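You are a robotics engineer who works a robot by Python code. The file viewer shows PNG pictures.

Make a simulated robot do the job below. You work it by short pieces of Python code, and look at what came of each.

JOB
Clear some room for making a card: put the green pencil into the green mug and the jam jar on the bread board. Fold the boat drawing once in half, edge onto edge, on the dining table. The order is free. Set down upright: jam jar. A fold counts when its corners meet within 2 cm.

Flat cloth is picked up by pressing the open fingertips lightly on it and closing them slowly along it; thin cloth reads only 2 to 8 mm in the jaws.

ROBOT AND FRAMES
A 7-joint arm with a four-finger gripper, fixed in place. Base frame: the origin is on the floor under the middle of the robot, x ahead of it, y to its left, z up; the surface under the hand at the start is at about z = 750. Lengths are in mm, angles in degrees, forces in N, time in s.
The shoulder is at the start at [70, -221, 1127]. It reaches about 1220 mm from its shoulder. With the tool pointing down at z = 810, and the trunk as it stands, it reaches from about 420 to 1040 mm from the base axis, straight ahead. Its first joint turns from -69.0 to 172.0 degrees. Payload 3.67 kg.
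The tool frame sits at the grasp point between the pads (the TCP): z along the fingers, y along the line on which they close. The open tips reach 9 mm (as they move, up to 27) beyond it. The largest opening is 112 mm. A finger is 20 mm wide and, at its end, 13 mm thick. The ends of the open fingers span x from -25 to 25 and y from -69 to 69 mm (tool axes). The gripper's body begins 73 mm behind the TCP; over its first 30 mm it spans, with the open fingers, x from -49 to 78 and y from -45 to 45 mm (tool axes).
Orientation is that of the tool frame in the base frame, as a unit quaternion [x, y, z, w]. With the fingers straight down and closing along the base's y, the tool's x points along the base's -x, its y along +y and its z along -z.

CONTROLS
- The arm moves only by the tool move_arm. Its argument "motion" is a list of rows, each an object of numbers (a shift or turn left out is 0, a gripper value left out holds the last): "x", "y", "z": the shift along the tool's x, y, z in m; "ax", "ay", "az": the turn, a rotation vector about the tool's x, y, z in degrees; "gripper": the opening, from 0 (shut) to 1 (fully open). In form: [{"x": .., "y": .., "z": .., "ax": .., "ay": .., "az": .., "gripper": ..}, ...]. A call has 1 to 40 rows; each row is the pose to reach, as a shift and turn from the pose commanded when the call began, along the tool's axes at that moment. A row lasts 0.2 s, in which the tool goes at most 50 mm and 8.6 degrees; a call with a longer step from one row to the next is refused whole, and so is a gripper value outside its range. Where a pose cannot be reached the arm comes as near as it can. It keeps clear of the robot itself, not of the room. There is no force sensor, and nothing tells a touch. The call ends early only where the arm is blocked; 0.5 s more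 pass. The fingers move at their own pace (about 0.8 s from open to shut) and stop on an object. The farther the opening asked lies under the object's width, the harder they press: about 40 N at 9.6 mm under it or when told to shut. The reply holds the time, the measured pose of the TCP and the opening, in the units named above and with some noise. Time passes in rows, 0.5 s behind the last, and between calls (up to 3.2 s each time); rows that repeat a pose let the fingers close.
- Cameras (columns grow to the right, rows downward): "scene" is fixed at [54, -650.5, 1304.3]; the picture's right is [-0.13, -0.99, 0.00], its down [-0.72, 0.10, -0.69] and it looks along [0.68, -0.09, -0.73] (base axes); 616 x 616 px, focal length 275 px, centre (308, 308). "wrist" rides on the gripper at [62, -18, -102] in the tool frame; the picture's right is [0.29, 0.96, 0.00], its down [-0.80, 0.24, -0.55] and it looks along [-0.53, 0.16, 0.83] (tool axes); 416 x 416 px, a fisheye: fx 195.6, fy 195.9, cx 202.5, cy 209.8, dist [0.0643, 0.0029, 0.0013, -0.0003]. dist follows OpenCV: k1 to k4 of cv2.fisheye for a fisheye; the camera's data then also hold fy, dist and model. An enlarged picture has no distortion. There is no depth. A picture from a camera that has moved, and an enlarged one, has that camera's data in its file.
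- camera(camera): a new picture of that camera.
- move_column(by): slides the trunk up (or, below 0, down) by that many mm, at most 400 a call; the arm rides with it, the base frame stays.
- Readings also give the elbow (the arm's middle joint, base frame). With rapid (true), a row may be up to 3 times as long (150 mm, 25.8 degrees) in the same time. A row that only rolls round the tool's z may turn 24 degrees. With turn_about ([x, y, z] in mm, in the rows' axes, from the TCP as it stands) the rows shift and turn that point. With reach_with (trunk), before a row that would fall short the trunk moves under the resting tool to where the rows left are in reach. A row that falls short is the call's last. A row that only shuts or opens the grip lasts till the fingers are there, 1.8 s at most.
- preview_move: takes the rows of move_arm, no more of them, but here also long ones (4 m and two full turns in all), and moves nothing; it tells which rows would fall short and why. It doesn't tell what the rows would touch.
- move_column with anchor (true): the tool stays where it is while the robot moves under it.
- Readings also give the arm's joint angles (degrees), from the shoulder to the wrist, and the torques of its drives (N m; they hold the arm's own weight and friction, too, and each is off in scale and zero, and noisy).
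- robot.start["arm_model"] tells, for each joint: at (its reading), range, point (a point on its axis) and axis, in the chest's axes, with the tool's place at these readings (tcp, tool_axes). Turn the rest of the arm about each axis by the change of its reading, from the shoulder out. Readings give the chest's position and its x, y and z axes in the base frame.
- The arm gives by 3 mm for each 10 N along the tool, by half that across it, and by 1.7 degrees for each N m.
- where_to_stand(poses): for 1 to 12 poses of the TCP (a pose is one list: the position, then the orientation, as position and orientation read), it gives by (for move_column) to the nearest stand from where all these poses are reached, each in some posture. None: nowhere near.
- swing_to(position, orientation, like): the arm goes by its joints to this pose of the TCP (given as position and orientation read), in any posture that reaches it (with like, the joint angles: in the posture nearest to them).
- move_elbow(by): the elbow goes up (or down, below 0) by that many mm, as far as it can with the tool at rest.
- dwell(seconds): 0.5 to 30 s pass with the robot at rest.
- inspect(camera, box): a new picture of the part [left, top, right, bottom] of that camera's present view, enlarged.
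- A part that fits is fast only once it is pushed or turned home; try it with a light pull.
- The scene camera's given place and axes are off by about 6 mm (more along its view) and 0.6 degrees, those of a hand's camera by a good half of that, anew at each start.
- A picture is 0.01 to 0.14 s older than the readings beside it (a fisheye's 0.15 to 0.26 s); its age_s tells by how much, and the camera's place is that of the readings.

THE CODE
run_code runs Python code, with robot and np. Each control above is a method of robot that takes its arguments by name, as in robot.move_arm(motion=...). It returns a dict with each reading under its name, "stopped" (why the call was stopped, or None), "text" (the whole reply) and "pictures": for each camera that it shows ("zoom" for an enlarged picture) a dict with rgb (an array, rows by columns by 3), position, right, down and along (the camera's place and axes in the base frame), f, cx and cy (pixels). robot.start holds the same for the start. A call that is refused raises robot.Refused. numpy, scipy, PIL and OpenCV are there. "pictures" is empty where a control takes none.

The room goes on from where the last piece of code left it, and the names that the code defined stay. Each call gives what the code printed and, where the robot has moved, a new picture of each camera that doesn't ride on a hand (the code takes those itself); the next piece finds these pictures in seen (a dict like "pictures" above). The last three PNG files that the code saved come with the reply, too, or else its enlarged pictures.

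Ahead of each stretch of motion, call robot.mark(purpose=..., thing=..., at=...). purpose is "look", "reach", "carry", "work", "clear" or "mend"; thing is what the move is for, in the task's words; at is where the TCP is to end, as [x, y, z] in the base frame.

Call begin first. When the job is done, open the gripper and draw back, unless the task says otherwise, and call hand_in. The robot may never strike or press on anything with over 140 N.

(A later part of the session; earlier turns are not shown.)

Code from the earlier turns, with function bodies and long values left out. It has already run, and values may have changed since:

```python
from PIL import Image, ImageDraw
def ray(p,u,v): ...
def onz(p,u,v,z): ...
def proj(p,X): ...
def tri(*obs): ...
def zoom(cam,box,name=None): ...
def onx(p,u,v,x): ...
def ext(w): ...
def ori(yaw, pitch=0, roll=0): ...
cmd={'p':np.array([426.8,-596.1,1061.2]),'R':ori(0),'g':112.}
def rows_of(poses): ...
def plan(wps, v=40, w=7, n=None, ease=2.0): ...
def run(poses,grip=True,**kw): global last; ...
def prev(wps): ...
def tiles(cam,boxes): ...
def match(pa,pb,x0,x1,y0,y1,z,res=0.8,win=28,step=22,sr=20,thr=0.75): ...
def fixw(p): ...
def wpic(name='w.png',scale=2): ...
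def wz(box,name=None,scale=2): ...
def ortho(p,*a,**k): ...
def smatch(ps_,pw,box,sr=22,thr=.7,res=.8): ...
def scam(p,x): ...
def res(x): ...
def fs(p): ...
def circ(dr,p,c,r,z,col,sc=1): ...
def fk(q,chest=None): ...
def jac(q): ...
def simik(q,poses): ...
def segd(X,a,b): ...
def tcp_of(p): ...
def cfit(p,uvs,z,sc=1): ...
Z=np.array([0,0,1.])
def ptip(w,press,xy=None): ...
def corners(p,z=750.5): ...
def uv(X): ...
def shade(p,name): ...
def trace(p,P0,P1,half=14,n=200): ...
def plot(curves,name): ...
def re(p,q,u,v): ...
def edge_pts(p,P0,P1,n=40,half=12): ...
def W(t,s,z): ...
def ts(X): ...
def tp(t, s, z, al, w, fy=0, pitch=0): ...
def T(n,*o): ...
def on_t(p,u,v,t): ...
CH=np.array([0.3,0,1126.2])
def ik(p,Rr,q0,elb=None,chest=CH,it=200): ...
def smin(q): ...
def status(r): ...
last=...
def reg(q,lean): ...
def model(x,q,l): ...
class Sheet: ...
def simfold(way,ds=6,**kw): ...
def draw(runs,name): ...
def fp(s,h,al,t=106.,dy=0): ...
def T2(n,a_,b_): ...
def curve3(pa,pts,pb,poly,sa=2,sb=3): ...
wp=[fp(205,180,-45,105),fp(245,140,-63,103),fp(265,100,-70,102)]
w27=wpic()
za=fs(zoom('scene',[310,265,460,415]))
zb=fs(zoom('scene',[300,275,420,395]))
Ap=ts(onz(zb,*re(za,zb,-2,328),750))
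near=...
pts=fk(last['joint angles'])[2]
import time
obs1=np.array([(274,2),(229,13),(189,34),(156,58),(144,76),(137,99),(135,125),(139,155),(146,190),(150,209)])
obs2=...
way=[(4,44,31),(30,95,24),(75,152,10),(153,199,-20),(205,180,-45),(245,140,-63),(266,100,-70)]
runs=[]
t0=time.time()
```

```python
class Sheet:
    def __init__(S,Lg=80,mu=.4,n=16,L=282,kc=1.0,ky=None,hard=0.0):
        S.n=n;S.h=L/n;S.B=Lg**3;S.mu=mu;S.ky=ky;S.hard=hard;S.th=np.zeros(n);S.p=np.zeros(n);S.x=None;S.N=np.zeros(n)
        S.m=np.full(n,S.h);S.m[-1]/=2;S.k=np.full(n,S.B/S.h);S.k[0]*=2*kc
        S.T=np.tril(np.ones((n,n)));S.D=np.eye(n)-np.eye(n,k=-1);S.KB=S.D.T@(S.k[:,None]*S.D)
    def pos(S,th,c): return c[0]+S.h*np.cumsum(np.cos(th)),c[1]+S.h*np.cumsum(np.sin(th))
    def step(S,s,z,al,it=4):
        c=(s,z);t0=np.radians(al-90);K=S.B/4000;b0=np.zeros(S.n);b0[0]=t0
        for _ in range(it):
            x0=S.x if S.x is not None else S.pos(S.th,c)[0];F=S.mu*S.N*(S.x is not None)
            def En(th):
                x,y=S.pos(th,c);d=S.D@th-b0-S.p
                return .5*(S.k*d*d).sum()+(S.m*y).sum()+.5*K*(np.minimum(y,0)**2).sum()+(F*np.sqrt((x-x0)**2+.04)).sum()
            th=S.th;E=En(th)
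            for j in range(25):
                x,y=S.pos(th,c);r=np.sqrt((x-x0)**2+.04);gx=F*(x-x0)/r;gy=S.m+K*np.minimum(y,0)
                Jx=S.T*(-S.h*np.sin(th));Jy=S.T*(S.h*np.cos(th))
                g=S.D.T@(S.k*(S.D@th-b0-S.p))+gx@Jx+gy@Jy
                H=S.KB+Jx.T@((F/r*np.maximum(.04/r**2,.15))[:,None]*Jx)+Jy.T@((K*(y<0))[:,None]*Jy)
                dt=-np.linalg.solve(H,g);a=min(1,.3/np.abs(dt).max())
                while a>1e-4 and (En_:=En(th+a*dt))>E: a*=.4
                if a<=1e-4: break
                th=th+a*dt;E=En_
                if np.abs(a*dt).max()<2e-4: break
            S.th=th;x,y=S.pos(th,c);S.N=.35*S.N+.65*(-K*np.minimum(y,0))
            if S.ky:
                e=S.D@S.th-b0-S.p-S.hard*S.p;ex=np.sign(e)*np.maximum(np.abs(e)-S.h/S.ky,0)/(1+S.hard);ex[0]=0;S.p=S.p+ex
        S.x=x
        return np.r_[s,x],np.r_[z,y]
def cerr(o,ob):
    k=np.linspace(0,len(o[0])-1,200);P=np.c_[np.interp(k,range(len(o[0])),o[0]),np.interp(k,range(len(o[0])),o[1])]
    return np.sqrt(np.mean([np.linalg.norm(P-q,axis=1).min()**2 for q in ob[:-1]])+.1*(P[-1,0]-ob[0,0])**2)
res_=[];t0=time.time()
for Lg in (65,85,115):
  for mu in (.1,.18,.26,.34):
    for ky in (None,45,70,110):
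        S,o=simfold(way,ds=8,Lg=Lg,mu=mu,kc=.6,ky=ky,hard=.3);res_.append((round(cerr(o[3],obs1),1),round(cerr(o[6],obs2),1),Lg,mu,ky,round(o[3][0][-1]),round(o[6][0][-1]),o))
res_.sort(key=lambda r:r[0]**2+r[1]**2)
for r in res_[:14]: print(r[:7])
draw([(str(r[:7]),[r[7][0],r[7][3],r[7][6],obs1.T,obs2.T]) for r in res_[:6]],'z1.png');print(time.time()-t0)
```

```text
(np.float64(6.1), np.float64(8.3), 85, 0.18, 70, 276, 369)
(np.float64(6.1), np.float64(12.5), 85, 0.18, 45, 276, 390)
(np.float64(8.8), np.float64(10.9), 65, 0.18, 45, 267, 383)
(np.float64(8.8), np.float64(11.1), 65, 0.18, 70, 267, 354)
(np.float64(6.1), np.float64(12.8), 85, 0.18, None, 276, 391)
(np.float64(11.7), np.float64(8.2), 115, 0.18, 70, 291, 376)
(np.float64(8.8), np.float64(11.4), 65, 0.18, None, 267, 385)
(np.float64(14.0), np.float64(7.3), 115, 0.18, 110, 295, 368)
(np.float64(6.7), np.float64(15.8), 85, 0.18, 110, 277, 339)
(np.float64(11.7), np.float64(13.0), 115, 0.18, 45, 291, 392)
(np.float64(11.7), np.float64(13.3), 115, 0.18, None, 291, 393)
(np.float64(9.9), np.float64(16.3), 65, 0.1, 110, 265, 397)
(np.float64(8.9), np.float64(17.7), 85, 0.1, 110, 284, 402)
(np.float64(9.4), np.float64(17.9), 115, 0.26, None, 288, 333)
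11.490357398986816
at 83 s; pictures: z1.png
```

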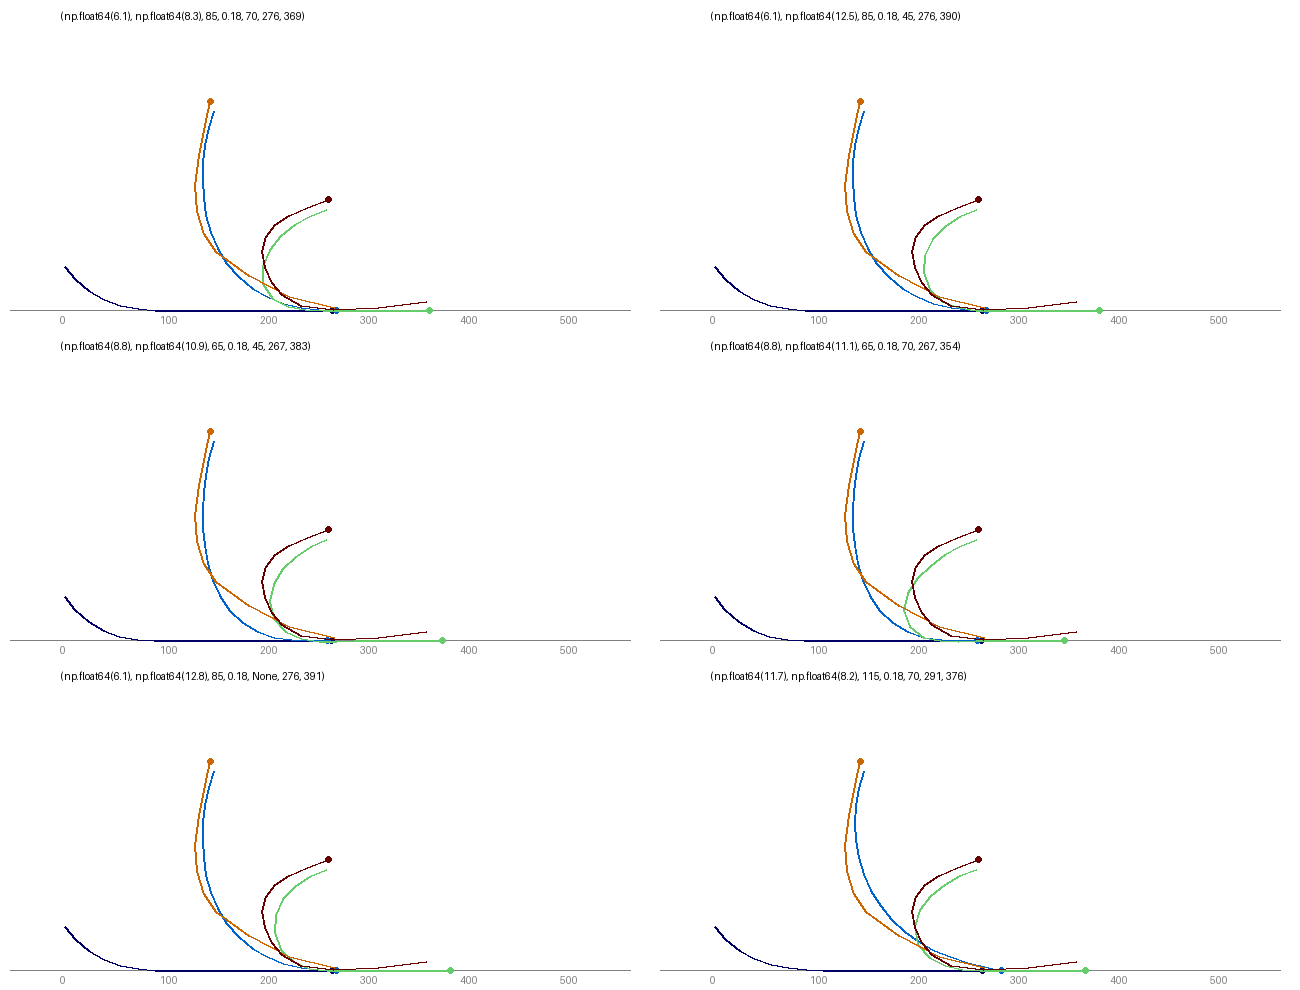

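```python
import copy
def cont(S,cur,way,ds=8):
    S=copy.deepcopy(S);out=[];a=np.array(cur,float)
    for b in np.array(way,float):
        n=int(max(np.hypot(*(b-a)[:2])/ds,abs(b[2]-a[2])/4,1))
        for k in range(1,n+1): r=S.step(*(a+(b-a)*k/n))
        out.append(r);a=b
    return S,out
ens=[simfold(way,ds=8,Lg=Lg,mu=mu,kc=.6,ky=ky,hard=.3)[0] for Lg,mu,ky in ((85,.21,None),(85,.18,70),(115,.22,None),(85,.2,40))]
cur=(266,100,-70)
for al in (-50,-70,-90,-110):
    for H in (140,170,200,230):
        print(al,H,end=': ')
        for S in ens:
            S2,o=cont(S,cur,[(300,H,al),(330,H,al),(330,110,-85),(330,70,-80),(330,40,-65),(330,20,-60)])
            print([round(x[0][-1]-330) for x in o[1:]],end='  ')
        print()
```

```text
-50 140: [130, 132, 132, 132, 132]  [123, 123, 124, 124, 122]  [136, 136, 137, 137, 136]  [132, 133, 133, 134, 134]  
-50 170: [104, 107, 107, 107, 107]  [104, 106, 107, 106, 106]  [107, 108, 109, 109, 108]  [105, 108, 109, 109, 109]  
-50 200: [79, 89, 90, 90, 90]  [83, 94, 95, 95, 95]  [74, 82, 83, 83, 70]  [81, 92, 93, 93, 93]  
-50 230: [51, 81, 81, 81, 81]  [50, 91, 92, 92, 91]  [45, 65, 65, 65, 44]  [54, 84, 85, 85, 85]  
-70 140: [87, 88, 88, 88, 88]  [96, 97, 98, 98, 97]  [65, 66, 66, 66, 45]  [92, 93, 94, 94, 93]  
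-70 170: [71, 77, 77, 77, 77]  [80, 89, 91, 91, 90]  [53, 56, 57, 56, 43]  [74, 80, 81, 81, 81]  
-70 200: [44, 70, 70, 70, 70]  [55, 88, 89, 89, 88]  [31, 37, 37, 37, 18]  [49, 74, 75, 75, 75]  
-70 230: [29, 66, 67, 67, 67]  [18, 87, 88, 88, 88]  [5, 10, 10, 10, -7]  [28, 71, 72, 72, 72]  
-90 140: [40, 42, 43, 43, 42]  [70, 85, 87, 87, 87]  [29, 30, 30, 30, 17]  [49, 52, 53, 53, 53]  
-90 170: [38, 50, 51, 51, 50]  [57, 90, 92, 92, 91]  [29, 30, 30, 30, 17]  [46, 58, 59, 59, 59]  
-90 200: [35, 53, 54, 54, 53]  [32, 93, 95, 95, 94]  [4, 6, 6, 6, -8]  [34, 60, 61, 61, 61]  
-90 230: [-3, 54, 55, 54, 54]  [-9, 92, 94, 94, 93]  [-143, -258, -270, -276, -279]  [-4, 60, 61, 61, 61]  
-110 140: [36, 38, 39, 39, 38]  [56, 98, 100, 100, 99]  [28, 28, 28, 28, 17]  [45, 47, 48, 48, 47]  
-110 170: [34, 37, 38, 38, 37]  [40, 103, 105, 105, 104]  [-7, -6, -6, -6, -27]  [33, 41, 42, 42, 42]  
-110 200: [5, 39, 40, 39, 39]  [10, 102, 104, 104, 103]  [-172, -258, -270, -276, -279]  [4, 47, 48, 48, 48]  
-110 230: [-48, 42, 43, 43, 42]  [-40, 101, 103, 103, 102]  [-169, -258, -270, -276, -279]  [-49, 51, 52, 52, 51]
at 83 s; pictures: none, as the robot has not moved
```

```python
for al,H in ((-70,100),(-90,100),(-100,100),(-70,80),(-90,80),(-60,60),(-75,60),(-90,60),(-60,45),(-75,45),(-60,30)):
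    print(al,H,end=': ')
    for S in ens:
        S2,o=cont(S,cur,[(280,H,al),(320,H,al),(360,H,al),(400,H,al)])
        print([round(x[0][-1]-x[0][0]) for x in o],end='  ')
    print()
```

```text
-70 100: [85, 46, 7, -32]  [102, 102, 102, 102]  [78, 39, -1, -40]  [94, 56, 18, -20]  
-90 100: [85, 46, 7, -32]  [91, 74, 74, 74]  [78, 39, -1, -40]  [94, 55, 16, -22]  
-100 100: [85, 46, 7, -32]  [90, 65, 65, 65]  [78, 39, -1, -41]  [94, 55, 16, -23]  
-70 80: [85, 45, 6, -34]  [90, 82, 82, 82]  [78, 38, -1, -41]  [94, 55, 42, 42]  
-90 80: [85, 45, 6, -34]  [90, 68, 68, 68]  [78, 38, -2, -41]  [94, 55, 16, -22]  
-60 60: [85, 45, 5, -35]  [90, 79, 79, 79]  [78, 38, -2, -42]  [94, 63, 63, 63]  
-75 60: [85, 45, 5, -35]  [90, 77, 77, 77]  [78, 38, -2, -42]  [94, 56, 50, 50]  
-90 60: [85, 45, 5, -35]  [90, 72, 72, 72]  [78, 38, -2, -43]  [94, 55, 22, 22]  
-60 45: [85, 45, 4, -36]  [90, 77, 76, 76]  [78, 38, -3, -44]  [94, 66, 66, 66]  
-75 45: [85, 45, 4, -36]  [90, 76, 76, 76]  [78, 38, -3, -44]  [94, 60, 60, 60]  
-60 30: [85, 44, 3, -37]  [90, 77, 77, 77]  [78, 37, -5, -46]  [94, 72, 72, 72]
at 83 s; pictures: none, as the robot has not moved
```

```python
OBST={'mug':(np.array([694,-510,750.]),np.array([694,-510,848.]),40),'handle':(np.array([722,-565,770.]),np.array([722,-565,835.]),12),'pencil':(np.array([700,-505,850.]),np.array([735,-478,895.]),15),'jar':(np.array([940,-594,762.]),np.array([940,-594,862.]),35)}
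def clear(q):
    p,Rr,pts,_=fk(q,CH);out={}
    P=[(pts[1]+(pts[3]-pts[1])*k,65) for k in np.linspace(0,1,12)]+[(pts[3]+(pts[5]-pts[3])*k,62-8*k) for k in np.linspace(0,1,16)]+[(p+Rr.apply([x,0,z]),r) for x,z,r in ((0,-165,45),(0,-110,58),(65,-105,28))]
    for n,(a,b,r0) in OBST.items(): out[n]=int(min(segd(X,a,b)-r-r0 for X,r in P))
    out['table']=int(min(X[2]-r for X,r in P)-750)
    return out
q0=np.array(last['joint angles']);print(clear(q0))
for nm,wp in (('now',fp(265,100,-70,102)),('A',fp(360,95,-90,102)),('B',fp(360,95,-90,200)),('C',fp(365,15,-55,200)),('D',fp(280,95,-90,102)),('E',fp(280,15,-55,102))):
    print(nm)
    for j1 in (70,90,110,130):
        q,c=ik(wp[0],wp[1],[j1,0,-70,90,60,-80,-30],j1);print('  ',q,round(c,1),fk(q,CH)[2][3],round(smin(q),2),clear(q))
```

```text
{'mug': 33, 'handle': 87, 'pencil': 63, 'jar': 252, 'table': 88}
now
   [ 70.   -5.1 -90.6  92.5  46.  -50.5 -17.1] 0.0 [ 560.1 -211.6  948.6] 0.4 {'mug': 37, 'handle': 90, 'pencil': 66, 'jar': 250, 'table': 87}
   [ 90.   -1.3 -68.1  92.5   6.7 -40.5  10.5] 0.0 [ 590.8 -243.3 1112.9] 0.43 {'mug': 73, 'handle': 109, 'pencil': 98, 'jar': 252, 'table': 87}
   [110.   12.1 -44.7  92.5 -42.3 -48.7  45.8] 0.0 [ 551.7 -355.1 1274.2] 0.4 {'mug': 112, 'handle': 125, 'pencil': 141, 'jar': 256, 'table': 87}
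   [ 130.    43.2  -15.7   92.5 -265.9   83.7  243.9] 0.0 [ 377.9 -584.2 1338.9] 0.42 {'mug': 119, 'handle': 125, 'pencil': 150, 'jar': 256, 'table': 87}
A
   [ 70.  -10.5 -84.2  84.8  12.3 -58.4  12.7] 0.0 [ 555.6 -161.8  945.9] 0.41 {'mug': -60, 'handle': -22, 'pencil': -30, 'jar': 157, 'table': 36}
   [ 90.   -3.4 -56.5  84.8 -24.8 -60.9  38.9] 0.0 [ 591.1 -221.  1106.3] 0.41 {'mug': -37, 'handle': -17, 'pencil': -9, 'jar': 157, 'table': 36}
   [110.   21.8 -20.7  84.8 -68.9 -86.5  63.3] 0.0 [ 530.9 -426.4 1257.9] 0.43 {'mug': -1, 'handle': -10, 'pencil': 28, 'jar': 157, 'table': 36}
   [ 114.5   40.9    0.    85.3  -90.2 -106.7   67.2] 123.8 [ 442.8 -561.6 1256.5] 0.42 {'mug': 7, 'handle': -9, 'pencil': 37, 'jar': 159, 'table': 39}
B
   [ 70.   -0.  -86.5  66.1  12.4 -66.9  12. ] 0.0 [ 558.1 -257.5  946.6] 0.33 {'mug': -57, 'handle': -28, 'pencil': -33, 'jar': 108, 'table': 36}
   [ 90.    7.6 -52.2  66.1 -31.  -70.7  36.4] 0.0 [ 581.8 -318.3 1104.1] 0.33 {'mug': 0, 'handle': 7, 'pencil': 17, 'jar': 108, 'table': 36}
   [ 106.    38.     0.    66.4  -89.3 -102.5   54.3] 8.2 [ 474.  -541.3 1204.5] 0.34 {'mug': 63, 'handle': 45, 'pencil': 91, 'jar': 108, 'table': 37}
   [ 106.8   38.3    0.    67.3  -89.7 -102.4   54.7] 279.6 [ 471.3 -543.3 1209.8] 0.34 {'mug': 64, 'handle': 46, 'pencil': 92, 'jar': 110, 'table': 40}
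C
   [ 70.    0.6 -92.4  71.7  56.8 -65.3 -13.4] 0.0 [ 558.9 -263.1  950.2] 0.35 {'mug': -13, 'handle': 24, 'pencil': 10, 'jar': 147, 'table': 34}
   [ 90.    5.1 -62.7  71.7  16.3 -52.    7.3] 0.0 [ 585.3 -299.3 1109.8] 0.35 {'mug': 44, 'handle': 61, 'pencil': 56, 'jar': 149, 'table': 34}
   [110.   25.4 -25.3  71.7 -45.3 -59.9  42.7] 0.0 [ 516.7 -457.9 1253.9] 0.34 {'mug': 100, 'handle': 91, 'pencil': 127, 'jar': 150, 'table': 34}
   [115.6  44.1   0.   72.4 -76.8 -77.6  53.7] 107.8 [ 422.6 -582.8 1255.2] 0.33 {'mug': 113, 'handle': 95, 'pencil': 141, 'jar': 152, 'table': 36}
D
   [ 70.   -5.9 -82.   87.2  11.2 -51.2  13.4] 0.0 [ 558.  -204.   943.5] 0.42 {'mug': -8, 'handle': 37, 'pencil': 22, 'jar': 221, 'table': 36}
   [ 90.    1.7 -56.7  87.2 -29.3 -54.9  42. ] 0.0 [ 589.  -267.4 1106.5] 0.41 {'mug': 12, 'handle': 45, 'pencil': 43, 'jar': 220, 'table': 36}
   [110.   24.  -26.8  87.2 -70.5 -79.6  64.1] 0.0 [ 521.5 -447.2 1256.1] 0.42 {'mug': 61, 'handle': 66, 'pencil': 92, 'jar': 222, 'table': 36}
   [ 118.4   50.8    0.    87.6 -100.4 -108.9   66.5] 70.8 [ 376.9 -623.8 1250.7] 0.4 {'mug': 74, 'handle': 68, 'pencil': 106, 'jar': 224, 'table': 38}
E
   [ 70.   -3.9 -87.3  91.4  62.4 -53.3 -25.7] 0.0 [ 559.4 -222.5  946.6] 0.38 {'mug': 32, 'handle': 84, 'pencil': 61, 'jar': 256, 'table': 34}
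   [ 90.    1.2 -64.7  91.4  26.  -37.5  -3.3] 0.0 [ 589.4 -264.6 1110.9] 0.41 {'mug': 66, 'handle': 103, 'pencil': 94, 'jar': 257, 'table': 34}
   [110.   16.3 -41.   91.4 -33.7 -39.5  40.3] 0.0 [ 542.2 -390.1 1269. ] 0.4 {'mug': 111, 'handle': 124, 'pencil': 142, 'jar': 264, 'table': 34}
   [ 130.    53.8   -7.3   91.4 -269.6   78.8  244.2] 0.0 [ 325.7 -643.5 1293.7] 0.36 {'mug': 123, 'handle': 125, 'pencil': 154, 'jar': 264, 'table': 34}
at 83 s; pictures: none, as the robot has not moved
```

```python
robot.mark(purpose='work',thing='boat drawing',at=cmd['p'].tolist())
last=robot.move_elbow(by=385);print(last['text']);status(last)
wp=[fp(320,92,-73,102),fp(360,80,-70,102),fp(364,45,-62,102),fp(364,16,-52,102)]
ps=plan(wp,v=14,w=4)
for (p,Rr,g),(q,pts) in zip(ps,simik(last['joint angles'],ps)): print(ts(p+Rr.apply([0,0,25])),q,pts[3],clear(q))
zb=fs(zoom('scene',[300,275,420,395]));Image.fromarray(zb['rgb']).resize((924,924),Image.LANCZOS).save('z2.png')
```

```text
time: 85.8
position: [468.9, -838.8, 858.4]
orientation: [0.312, 0.758, -0.528, -0.221]
opening: 1.8
joint angles: [91.8, -0.4, -65.9, 92.4, 2.3, -40.5, 13.7]
joint torques: [45.96, -3.78, -21.52, -1.22, -0.69, -0.21, -0.11]
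elbow: [589.0, -251.9, 1130.6]
trunk travel left (down, up): [-576.0, 264.0]
chest position: [-0.2, -0.2, 1128.9]
chest axes: [[1.0, 0.0, -0.0003], [0.0, 1.0, 0.0006], [0.0003, -0.0006, 1.0]]
t 85.8 err [-0.2 -1.9  0.2] [ 0.3  0.1 -0. ] chest [-0.2, -0.2, 1128.9] q [91.8, -0.4, -65.9, 92.4, 2.3, -40.5, 13.7]
[102.  268.7 849.3] [ 91.5  -0.8 -66.   92.3   2.4 -40.7  14.1] [ 590.3 -247.6 1127.7] {'mug': 72, 'handle': 106, 'pencil': 98, 'jar': 249, 'table': 84}
[102.  279.  848.2] [ 91.   -1.6 -66.1  92.    2.4 -41.8  14.6] [ 590.6 -240.1 1123.7] {'mug': 63, 'handle': 96, 'pencil': 90, 'jar': 240, 'table': 82}
[102.  292.5 846.4] [ 90.4  -2.7 -66.2  91.5   2.3 -43.2  15.3] [ 590.7 -230.4 1118.3] {'mug': 52, 'handle': 84, 'pencil': 78, 'jar': 228, 'table': 78}
[102.  306.1 844.2] [ 89.8  -3.7 -66.3  90.9   2.3 -44.6  16. ] [ 590.7 -221.2 1112.8] {'mug': 40, 'handle': 71, 'pencil': 66, 'jar': 215, 'table': 74}
[102.  319.5 841.8] [ 89.2  -4.6 -66.4  90.3   2.3 -46.1  16.7] [ 590.4 -212.4 1107.2] {'mug': 28, 'handle': 58, 'pencil': 54, 'jar': 202, 'table': 70}
[102.  333.3 839. ] [ 89.7  -5.3 -65.8  90.    2.7 -46.9  16.7] [ 590.4 -206.4 1111.1] {'mug': 23, 'handle': 50, 'pencil': 48, 'jar': 192, 'table': 69}
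[102.  347.  836.2] [ 90.1  -5.9 -65.3  89.6   3.1 -47.8  16.8] [ 590.4 -200.7 1115.1] {'mug': 19, 'handle': 44, 'pencil': 41, 'jar': 182, 'table': 68}
[102.  359.8 830.5] [ 90.6  -6.3 -64.5  89.2   3.6 -48.4  16.7] [ 590.3 -196.8 1119.1] {'mug': 13, 'handle': 36, 'pencil': 35, 'jar': 173, 'table': 65}
[102.  362.5 816.8] [ 92.1  -5.4 -62.7  89.3   5.  -47.   15.9] [ 590.7 -204.2 1131.3] {'mug': 17, 'handle': 39, 'pencil': 39, 'jar': 176, 'table': 59}
[102.  363.9 801.8] [ 93.   -4.5 -61.   89.3   6.2 -45.7  15.3] [ 590.8 -212.3 1138.9] {'mug': 18, 'handle': 39, 'pencil': 41, 'jar': 178, 'table': 51}
[102.  364.7 787.9] [ 94.6  -3.2 -59.1  89.5   7.6 -44.   14.1] [ 590.4 -223.4 1151.9] {'mug': 23, 'handle': 44, 'pencil': 48, 'jar': 183, 'table': 44}
[102.  364.8 776. ] [ 96.4  -1.7 -57.   89.9   8.9 -42.   12.7] [ 589.3 -236.8 1167.8] {'mug': 32, 'handle': 52, 'pencil': 58, 'jar': 191, 'table': 40}
[102.  364.5 768.1] [ 97.9  -0.4 -55.5  90.3   9.7 -40.6  11.4] [ 587.7 -248.1 1180.4] {'mug': 40, 'handle': 60, 'pencil': 67, 'jar': 198, 'table': 38}
[102.  364.3 765.7] [ 98.4   0.1 -55.   90.4  10.  -40.1  11. ] [ 587.  -252.2 1184.8] {'mug': 43, 'handle': 63, 'pencil': 70, 'jar': 200, 'table': 38}
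at 86 s; pictures: scene, z2.png
```

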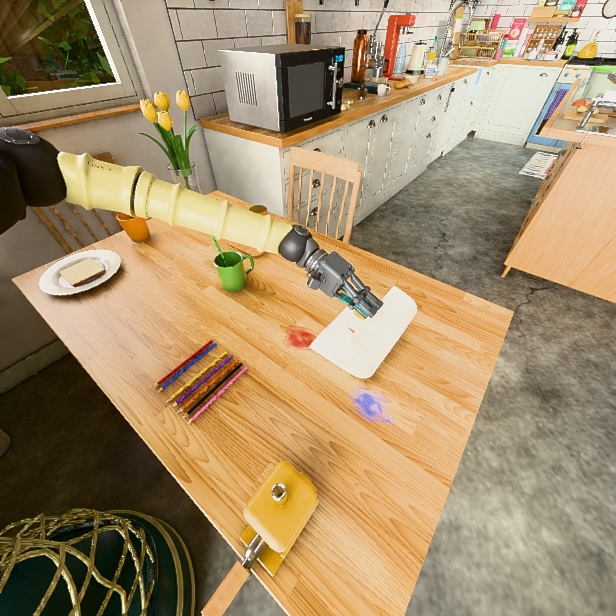

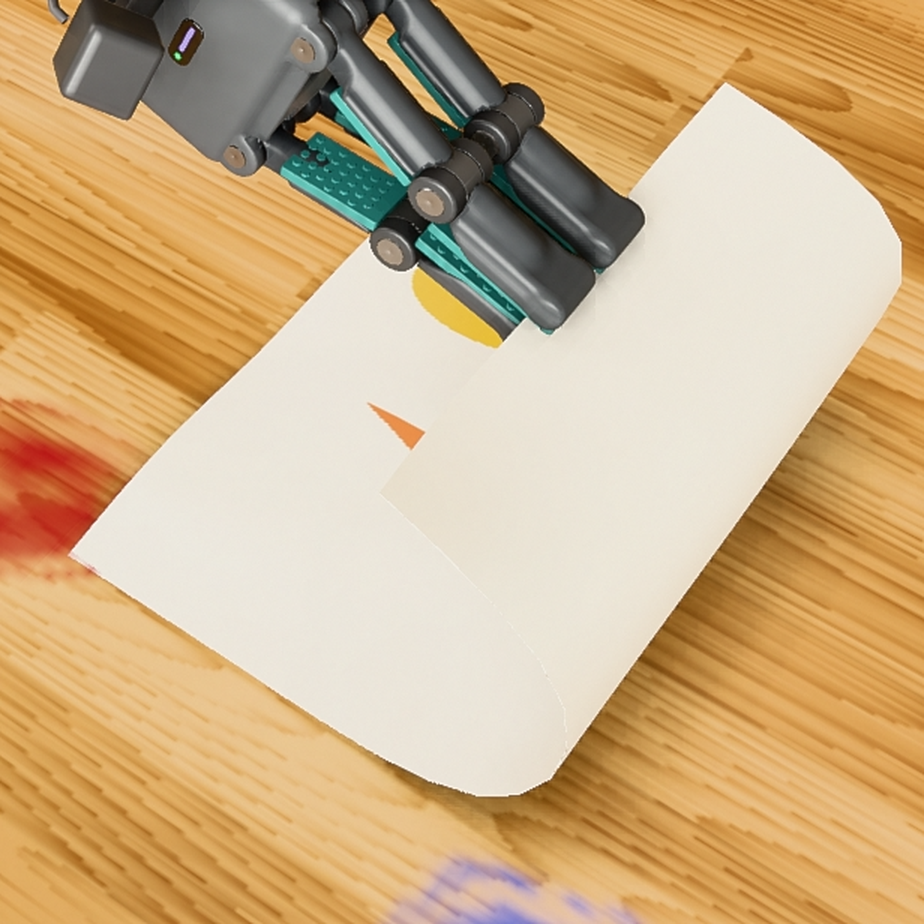

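```python
last=robot.move_elbow(by=165);status(last);print(last['elbow'])
wp=[fp(272,88,-75,102),fp(305,82,-76,102)]
ps=plan(wp,v=9,w=3)
cl=[min(clear(q).values()) for q,pts in simik(last['joint angles'],ps)];print(cl)
if min(cl)>35:
    robot.mark(purpose='work',thing='boat drawing',at=fp(364,16,-52,102)[0].tolist())
    run(ps);status(last);print(clear(np.array(last['joint angles'])))
w28=wpic()
zb=fs(zoom('scene',[290,270,420,400]));Image.fromarray(zb['rgb']).resize((1232,1232),Image.LANCZOS).save('z2.png')
```

```text
t 87.3 err [-0.2 -1.9  0.2] [ 0.3  0.1 -0. ] chest [-0.2, -0.2, 1128.9] q [91.8, -0.4, -65.9, 92.4, 2.3, -40.5, 13.7]
[589.0, -251.9, 1130.6]
[70, 58, 40, 33, 26, 21, 17, 16]
at 87 s; pictures: scene, w.png, z2.png
```

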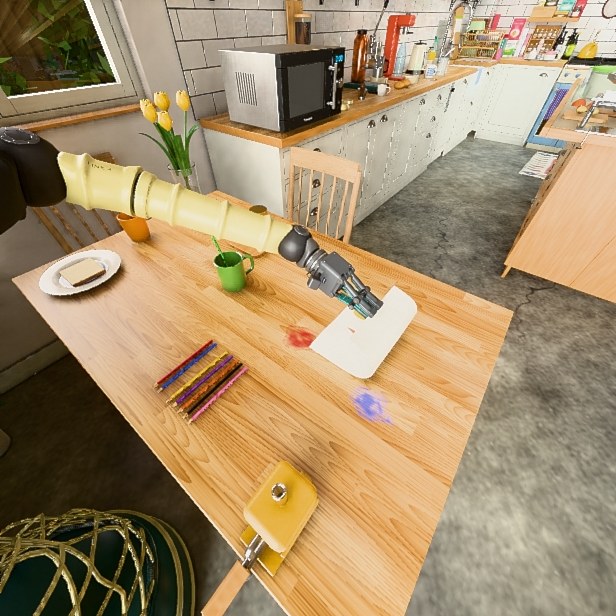

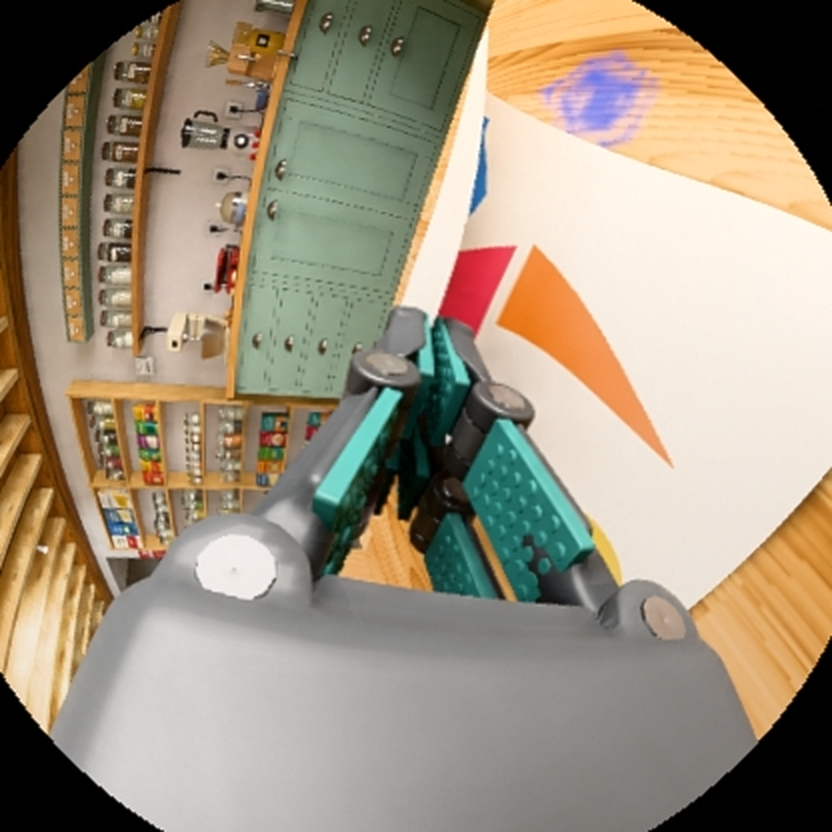

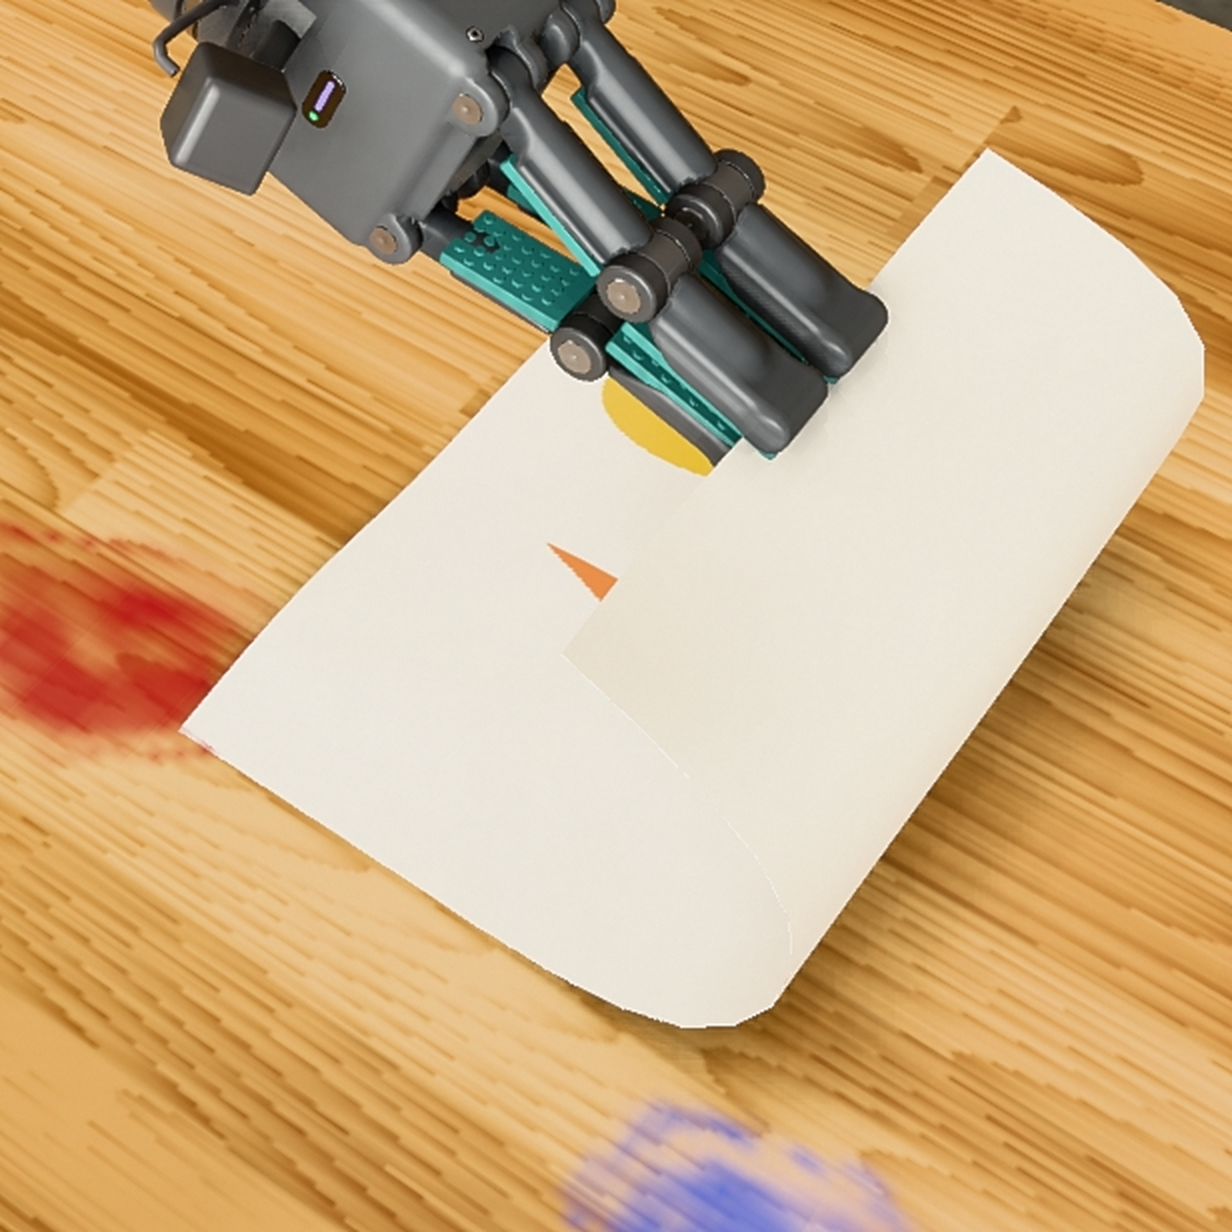

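```python
print(last['text'])
CH0=CH.copy()
wp=[fp(272,88,-75,102),fp(320,82,-76,102),fp(362,70,-70,102),fp(364,45,-62,102),fp(364,16,-52,102)]
ps=plan(wp,v=14,w=4)
def simik2(q,poses,chest):
    q=np.array(q,float);out=[]
    for p,Rr,g in poses:
        for k in range(6):
            P,Q,pts,axs=fk(q,chest);e=np.r_[(p-P)/1000,(Rr*Q.inv()).as_rotvec()]
            J=np.vstack([np.cross(axs,P-pts).T/1000,axs.T]);q=q+np.degrees(J.T@np.linalg.solve(J@J.T+1e-5*np.eye(6),e))
        out.append(q.copy())
    return out
for dz in (150,250):
    q=np.array(last['joint angles'])
    for k in np.linspace(0,dz,15): q=simik2(q,[(cmd['p'],cmd['R'],0)],CH0+k*Z)[0]
    CH=CH0+dz*Z;print(dz,q,fk(q,CH)[2][3],clear(q))
    print([min(v for n,v in clear(x).items() if n!='table') for x in simik2(q,ps,CH)])
CH=CH0
```

```text
time: 87.3
position: [468.9, -838.8, 858.4]
orientation: [0.312, 0.758, -0.528, -0.221]
opening: 1.8
joint angles: [91.8, -0.4, -65.9, 92.4, 2.3, -40.5, 13.7]
joint torques: [47.0, -3.76, -20.8, -0.8, -0.64, -0.13, -0.12]
elbow: [589.0, -251.9, 1130.6]
trunk travel left (down, up): [-577.0, 263.0]
chest position: [-0.2, -0.2, 1128.9]
chest axes: [[1.0, 0.0, -0.0003], [0.0, 1.0, 0.0006], [0.0003, -0.0006, 1.0]]
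150 [ 80.1   2.  -61.4  83.2   5.8 -41.8  21.4] [ 577.9 -271.7 1170. ] {'mug': 89, 'handle': 117, 'pencil': 116, 'jar': 255, 'table': 87}
[83, 64, 50, 40, 31, 21, 19, 15, 13, 20, 25, 33, 41, 48, 51]
250 [ 71.8   4.3 -59.   73.7   7.7 -44.9  26.4] [ 554.8 -291.6 1197.8] {'mug': 97, 'handle': 121, 'pencil': 126, 'jar': 256, 'table': 87}
[91, 74, 60, 50, 41, 30, 25, 21, 19, 25, 31, 38, 46, 53, 55]
at 87 s; pictures: none, as the robot has not moved
```

```python
def minrad(S): return int(S.h/np.abs(np.diff(S.th)).max())
wayL=[(240,135,-52),(190,155,-38),(125,155,-35),(135,130,-58),(155,95,-76),(200,88,-78),(262,80,-74),(262,45,-62),(262,16,-52)]
runs=[]
for S in ens:
    S2=S;a=cur;o=[];s=''
    for b in wayL:
        S2,oo=cont(S2,a,[b]);a=b;o+=oo;s+=f' A{oo[0][0][-1]:.0f} r{minrad(S2)} |'
    print(s);runs.append(('',o))
draw(runs,'z1.png')
tt=[112,128,146,150,150,150,150,150,150]
ps=plan([fp(s,h,al,t) for (s,h,al),t in zip(wayL,tt)],v=16,w=4.5)
qs=simik2(last['joint angles'],ps,CH)
print([min(v for n,v in clear(x).items() if n!='table') for x in qs]);print([int(fk(x,CH)[2][3][2]) for x in qs])
```

```text
A378 r65 | A351 r81 | A289 r84 | A289 r66 | A289 r40 | A290 r34 | A291 r32 | A291 r24 | A290 r20 |
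 A373 r44 | A336 r54 | A274 r54 | A274 r44 | A274 r32 | A288 r28 | A339 r25 | A339 r16 | A339 r13 |
 A382 r67 | A351 r83 | A289 r86 | A289 r65 | A289 r40 | A290 r35 | A291 r33 | A290 r25 | A212 r26 |
 A383 r63 | A350 r82 | A288 r85 | A288 r66 | A288 r40 | A290 r30 | A291 r29 | A292 r19 | A291 r14 |
[84, 108, 141, 174, 206, 239, 268, 297, 324, 336, 348, 361, 374, 359, 331, 301, 268, 234, 201, 166, 131, 101, 84, 73, 63, 58, 52, 48, 45, 58, 69, 81, 95, 106, 110]
[1137, 1166, 1203, 1240, 1274, 1304, 1328, 1348, 1365, 1366, 1366, 1366, 1367, 1352, 1328, 1298, 1266, 1231, 1194, 1154, 1115, 1078, 1062, 1057, 1053, 1057, 1063, 1068, 1076, 1097, 1115, 1133, 1152, 1166, 1171]
at 87 s; pictures: z1.png
```

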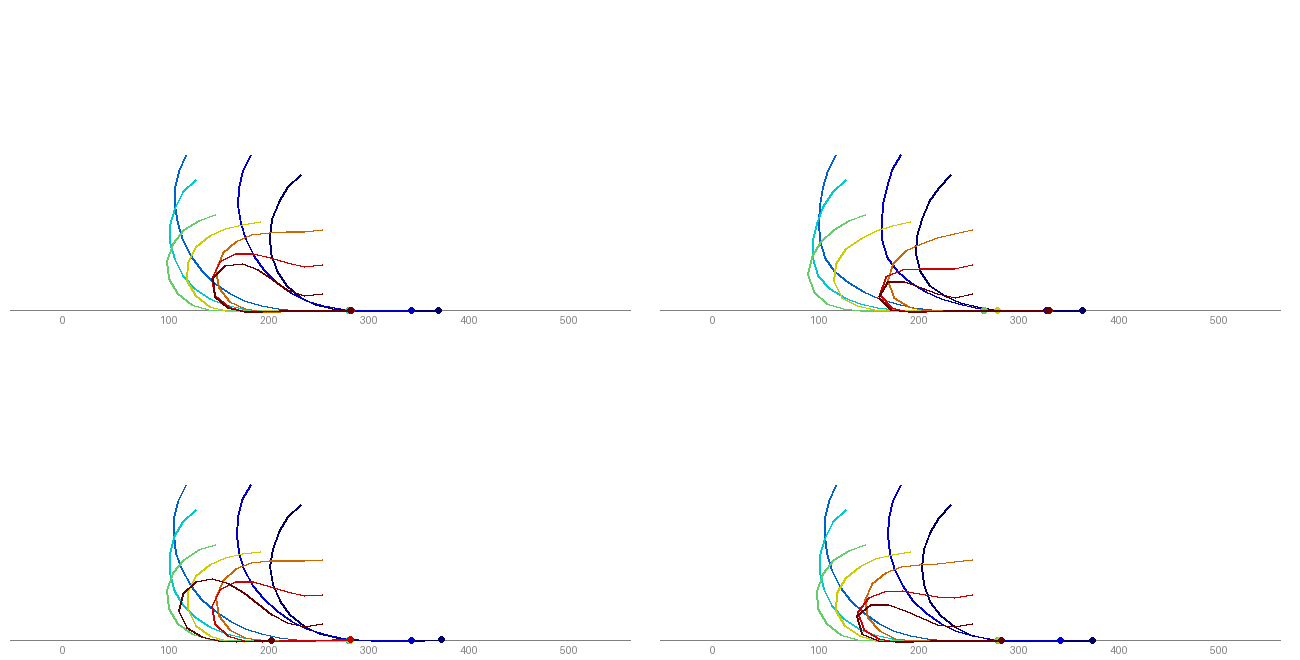

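```python
wayL=[(238,135,-54),(180,155,-40),(108,155,-38),(112,132,-58),(135,100,-76),(190,94,-80)]
tt=[105,109,113,114,114,114]
ps=plan([fp(s,h,al,t) for (s,h,al),t in zip(wayL,tt)],v=17,w=5)
qs=simik2(last['joint angles'],ps,CH)
cl=[min(v for n,v in clear(x).items() if n!='table') for x in qs];print(len(ps),cl)
robot.mark(purpose='mend',thing='boat drawing',at=ps[-1][0].tolist())
if min(cl)>50:
    run(ps);status(last);print(clear(np.array(last['joint angles'])))
w28=wpic()
zb=fs(zoom('scene',[320,290,470,440]));Image.fromarray(zb['rgb']).resize((1232,1232),Image.LANCZOS).save('z2.png')
```

```text
25 [85, 113, 150, 187, 220, 250, 279, 307, 326, 338, 351, 363, 369, 340, 307, 271, 234, 195, 156, 121, 97, 84, 72, 64, 62]
t 92.6 pos [423.8, -897.0, 848.5] err [-1.7  0.7  0.6] [ 0.1 -0.   0.3] open 1.8 stopped None
  q [82.0, 3.4, -71.0, 88.7, 1.4, -39.5, 16.9] tau [44.91, 0.8, -20.53, 1.28, -0.69, -0.24, -0.18] elbow [579.0, -287.9, 1043.5]
t 92.6 err [-1.7  0.7  0.6] [ 0.1 -0.   0.3] chest [-0.1, -0.2, 1128.9] q [82.0, 3.4, -71.0, 88.7, 1.4, -39.5, 16.9]
{'mug': 62, 'handle': 108, 'pencil': 91, 'jar': 276, 'table': 58}
at 93 s; pictures: scene, w.png, z2.png
```

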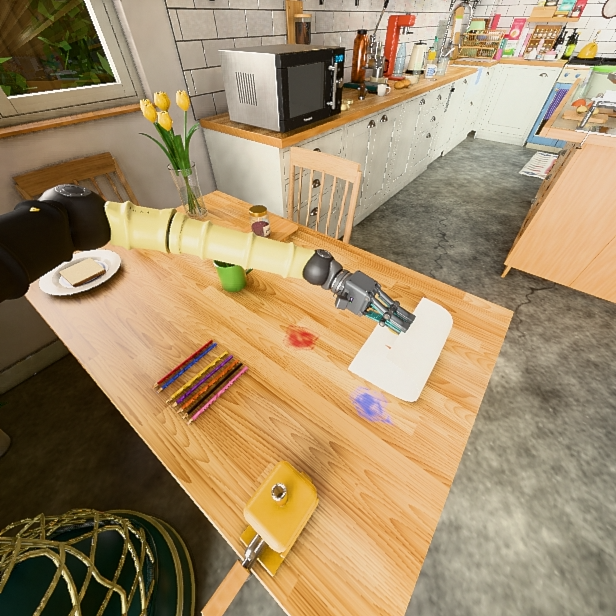

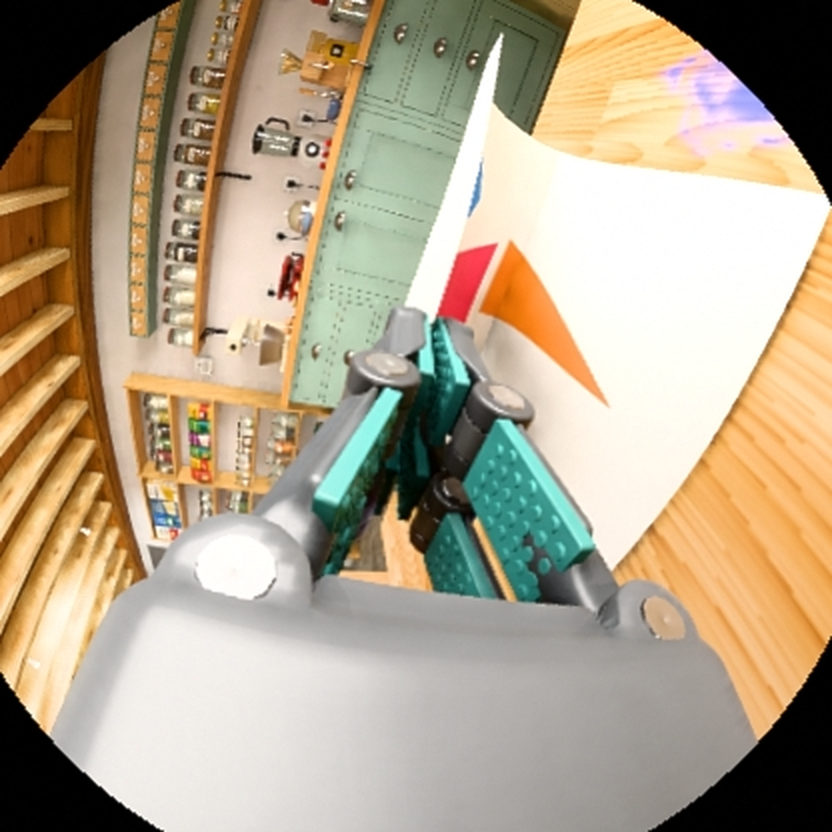

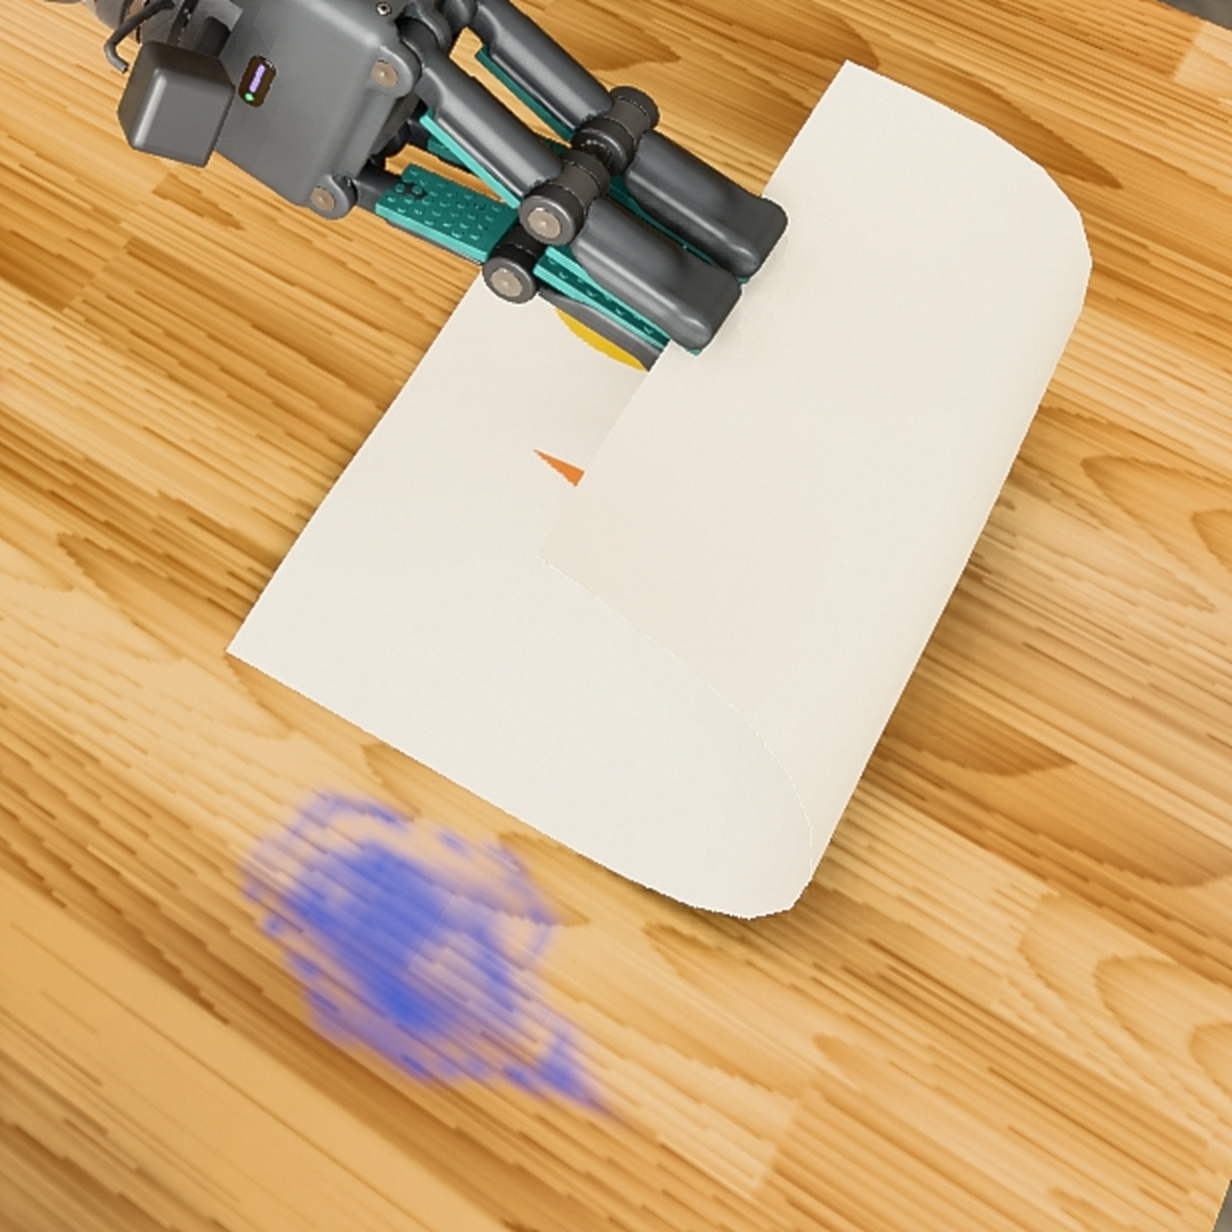

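```python
T('A',(zb,226/2,651/2),(w28,829/2,195/2));T('C',(zb,539/2,554/2),(w28,502/2,32/2));T('sail tip',(zb,533/2,450/2),(w28,610/2,408/2))
print('A on table',ts(onz(zb,113,325.5,750)),'edge AB',[ts(onz(w28,u/2,v/2,752)) for u,v in ((795,280),(720,420),(615,565))])
near=((226,651),(400,750),(560,843),(690,905),(750,918),(790,908),(811,870),(810,820),(785,765),(740,715),(650,635),(539,554))
print([on_t(zb,u/2,v/2,1)[1:]-[0,749.5] for u,v in near])
print('far',[on_t(zb,u/2,v/2,211)[1:]-[0,749.5] for u,v in ((847,60),(920,92),(990,130),(1045,172),(1080,215),(1092,262),(1085,300))])
```

```text
A [ -4.2 250.3 765. ] [11.3, 11.3]
C [  3.2 193.8 854.4] [0.4, 0.4]
sail tip [ 91.3 220.3 780.9] [4.0, 4.0]
A on table [ -3.7 262.  750. ] edge AB [array([ 27. , 235.6, 752. ]), array([ 79.3, 239.1, 752. ]), array([151.1, 244.4, 752. ])]
[array([264. ,  -7.9]), array([209.4,  -2.4]), array([162.9,   1.4]), array([129.1,  10. ]), array([116.2,  20.1]), array([110. ,  33.9]), array([110.7,  53.3]), array([116.4,  71.2]), array([126.6,  85.3]), array([139.7,  93.4]), array([164. , 102.9]), array([193.1, 108.6])]
far [array([201.4, 100.3]), array([180.2, 100.5]), array([159.6,  98.3]), array([142.2,  92.6]), array([129.2,  83.6]), array([120.7,  69.7]), array([117.2,  55.5])]
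at 93 s; pictures: none, as the robot has not moved
```

```python
zw=wz([230,40,416,300],'z1.png',3)
zc=fs(zoom('scene',[340,300,430,390]));Image.fromarray(zc['rgb']).resize((1232,1232),Image.LANCZOS).save('z2.png')
print(ts(zw['position']),ts(w28['position']),ts(tcp_of(w28)),ts(cmd['p']))
```

```text
[ 51.8 307.4 886.4] [ 51.8 307.5 886.5] [113.9 214.3 848.4] [114.  215.  847.9]
at 93 s; pictures: z1.png, z2.png
```

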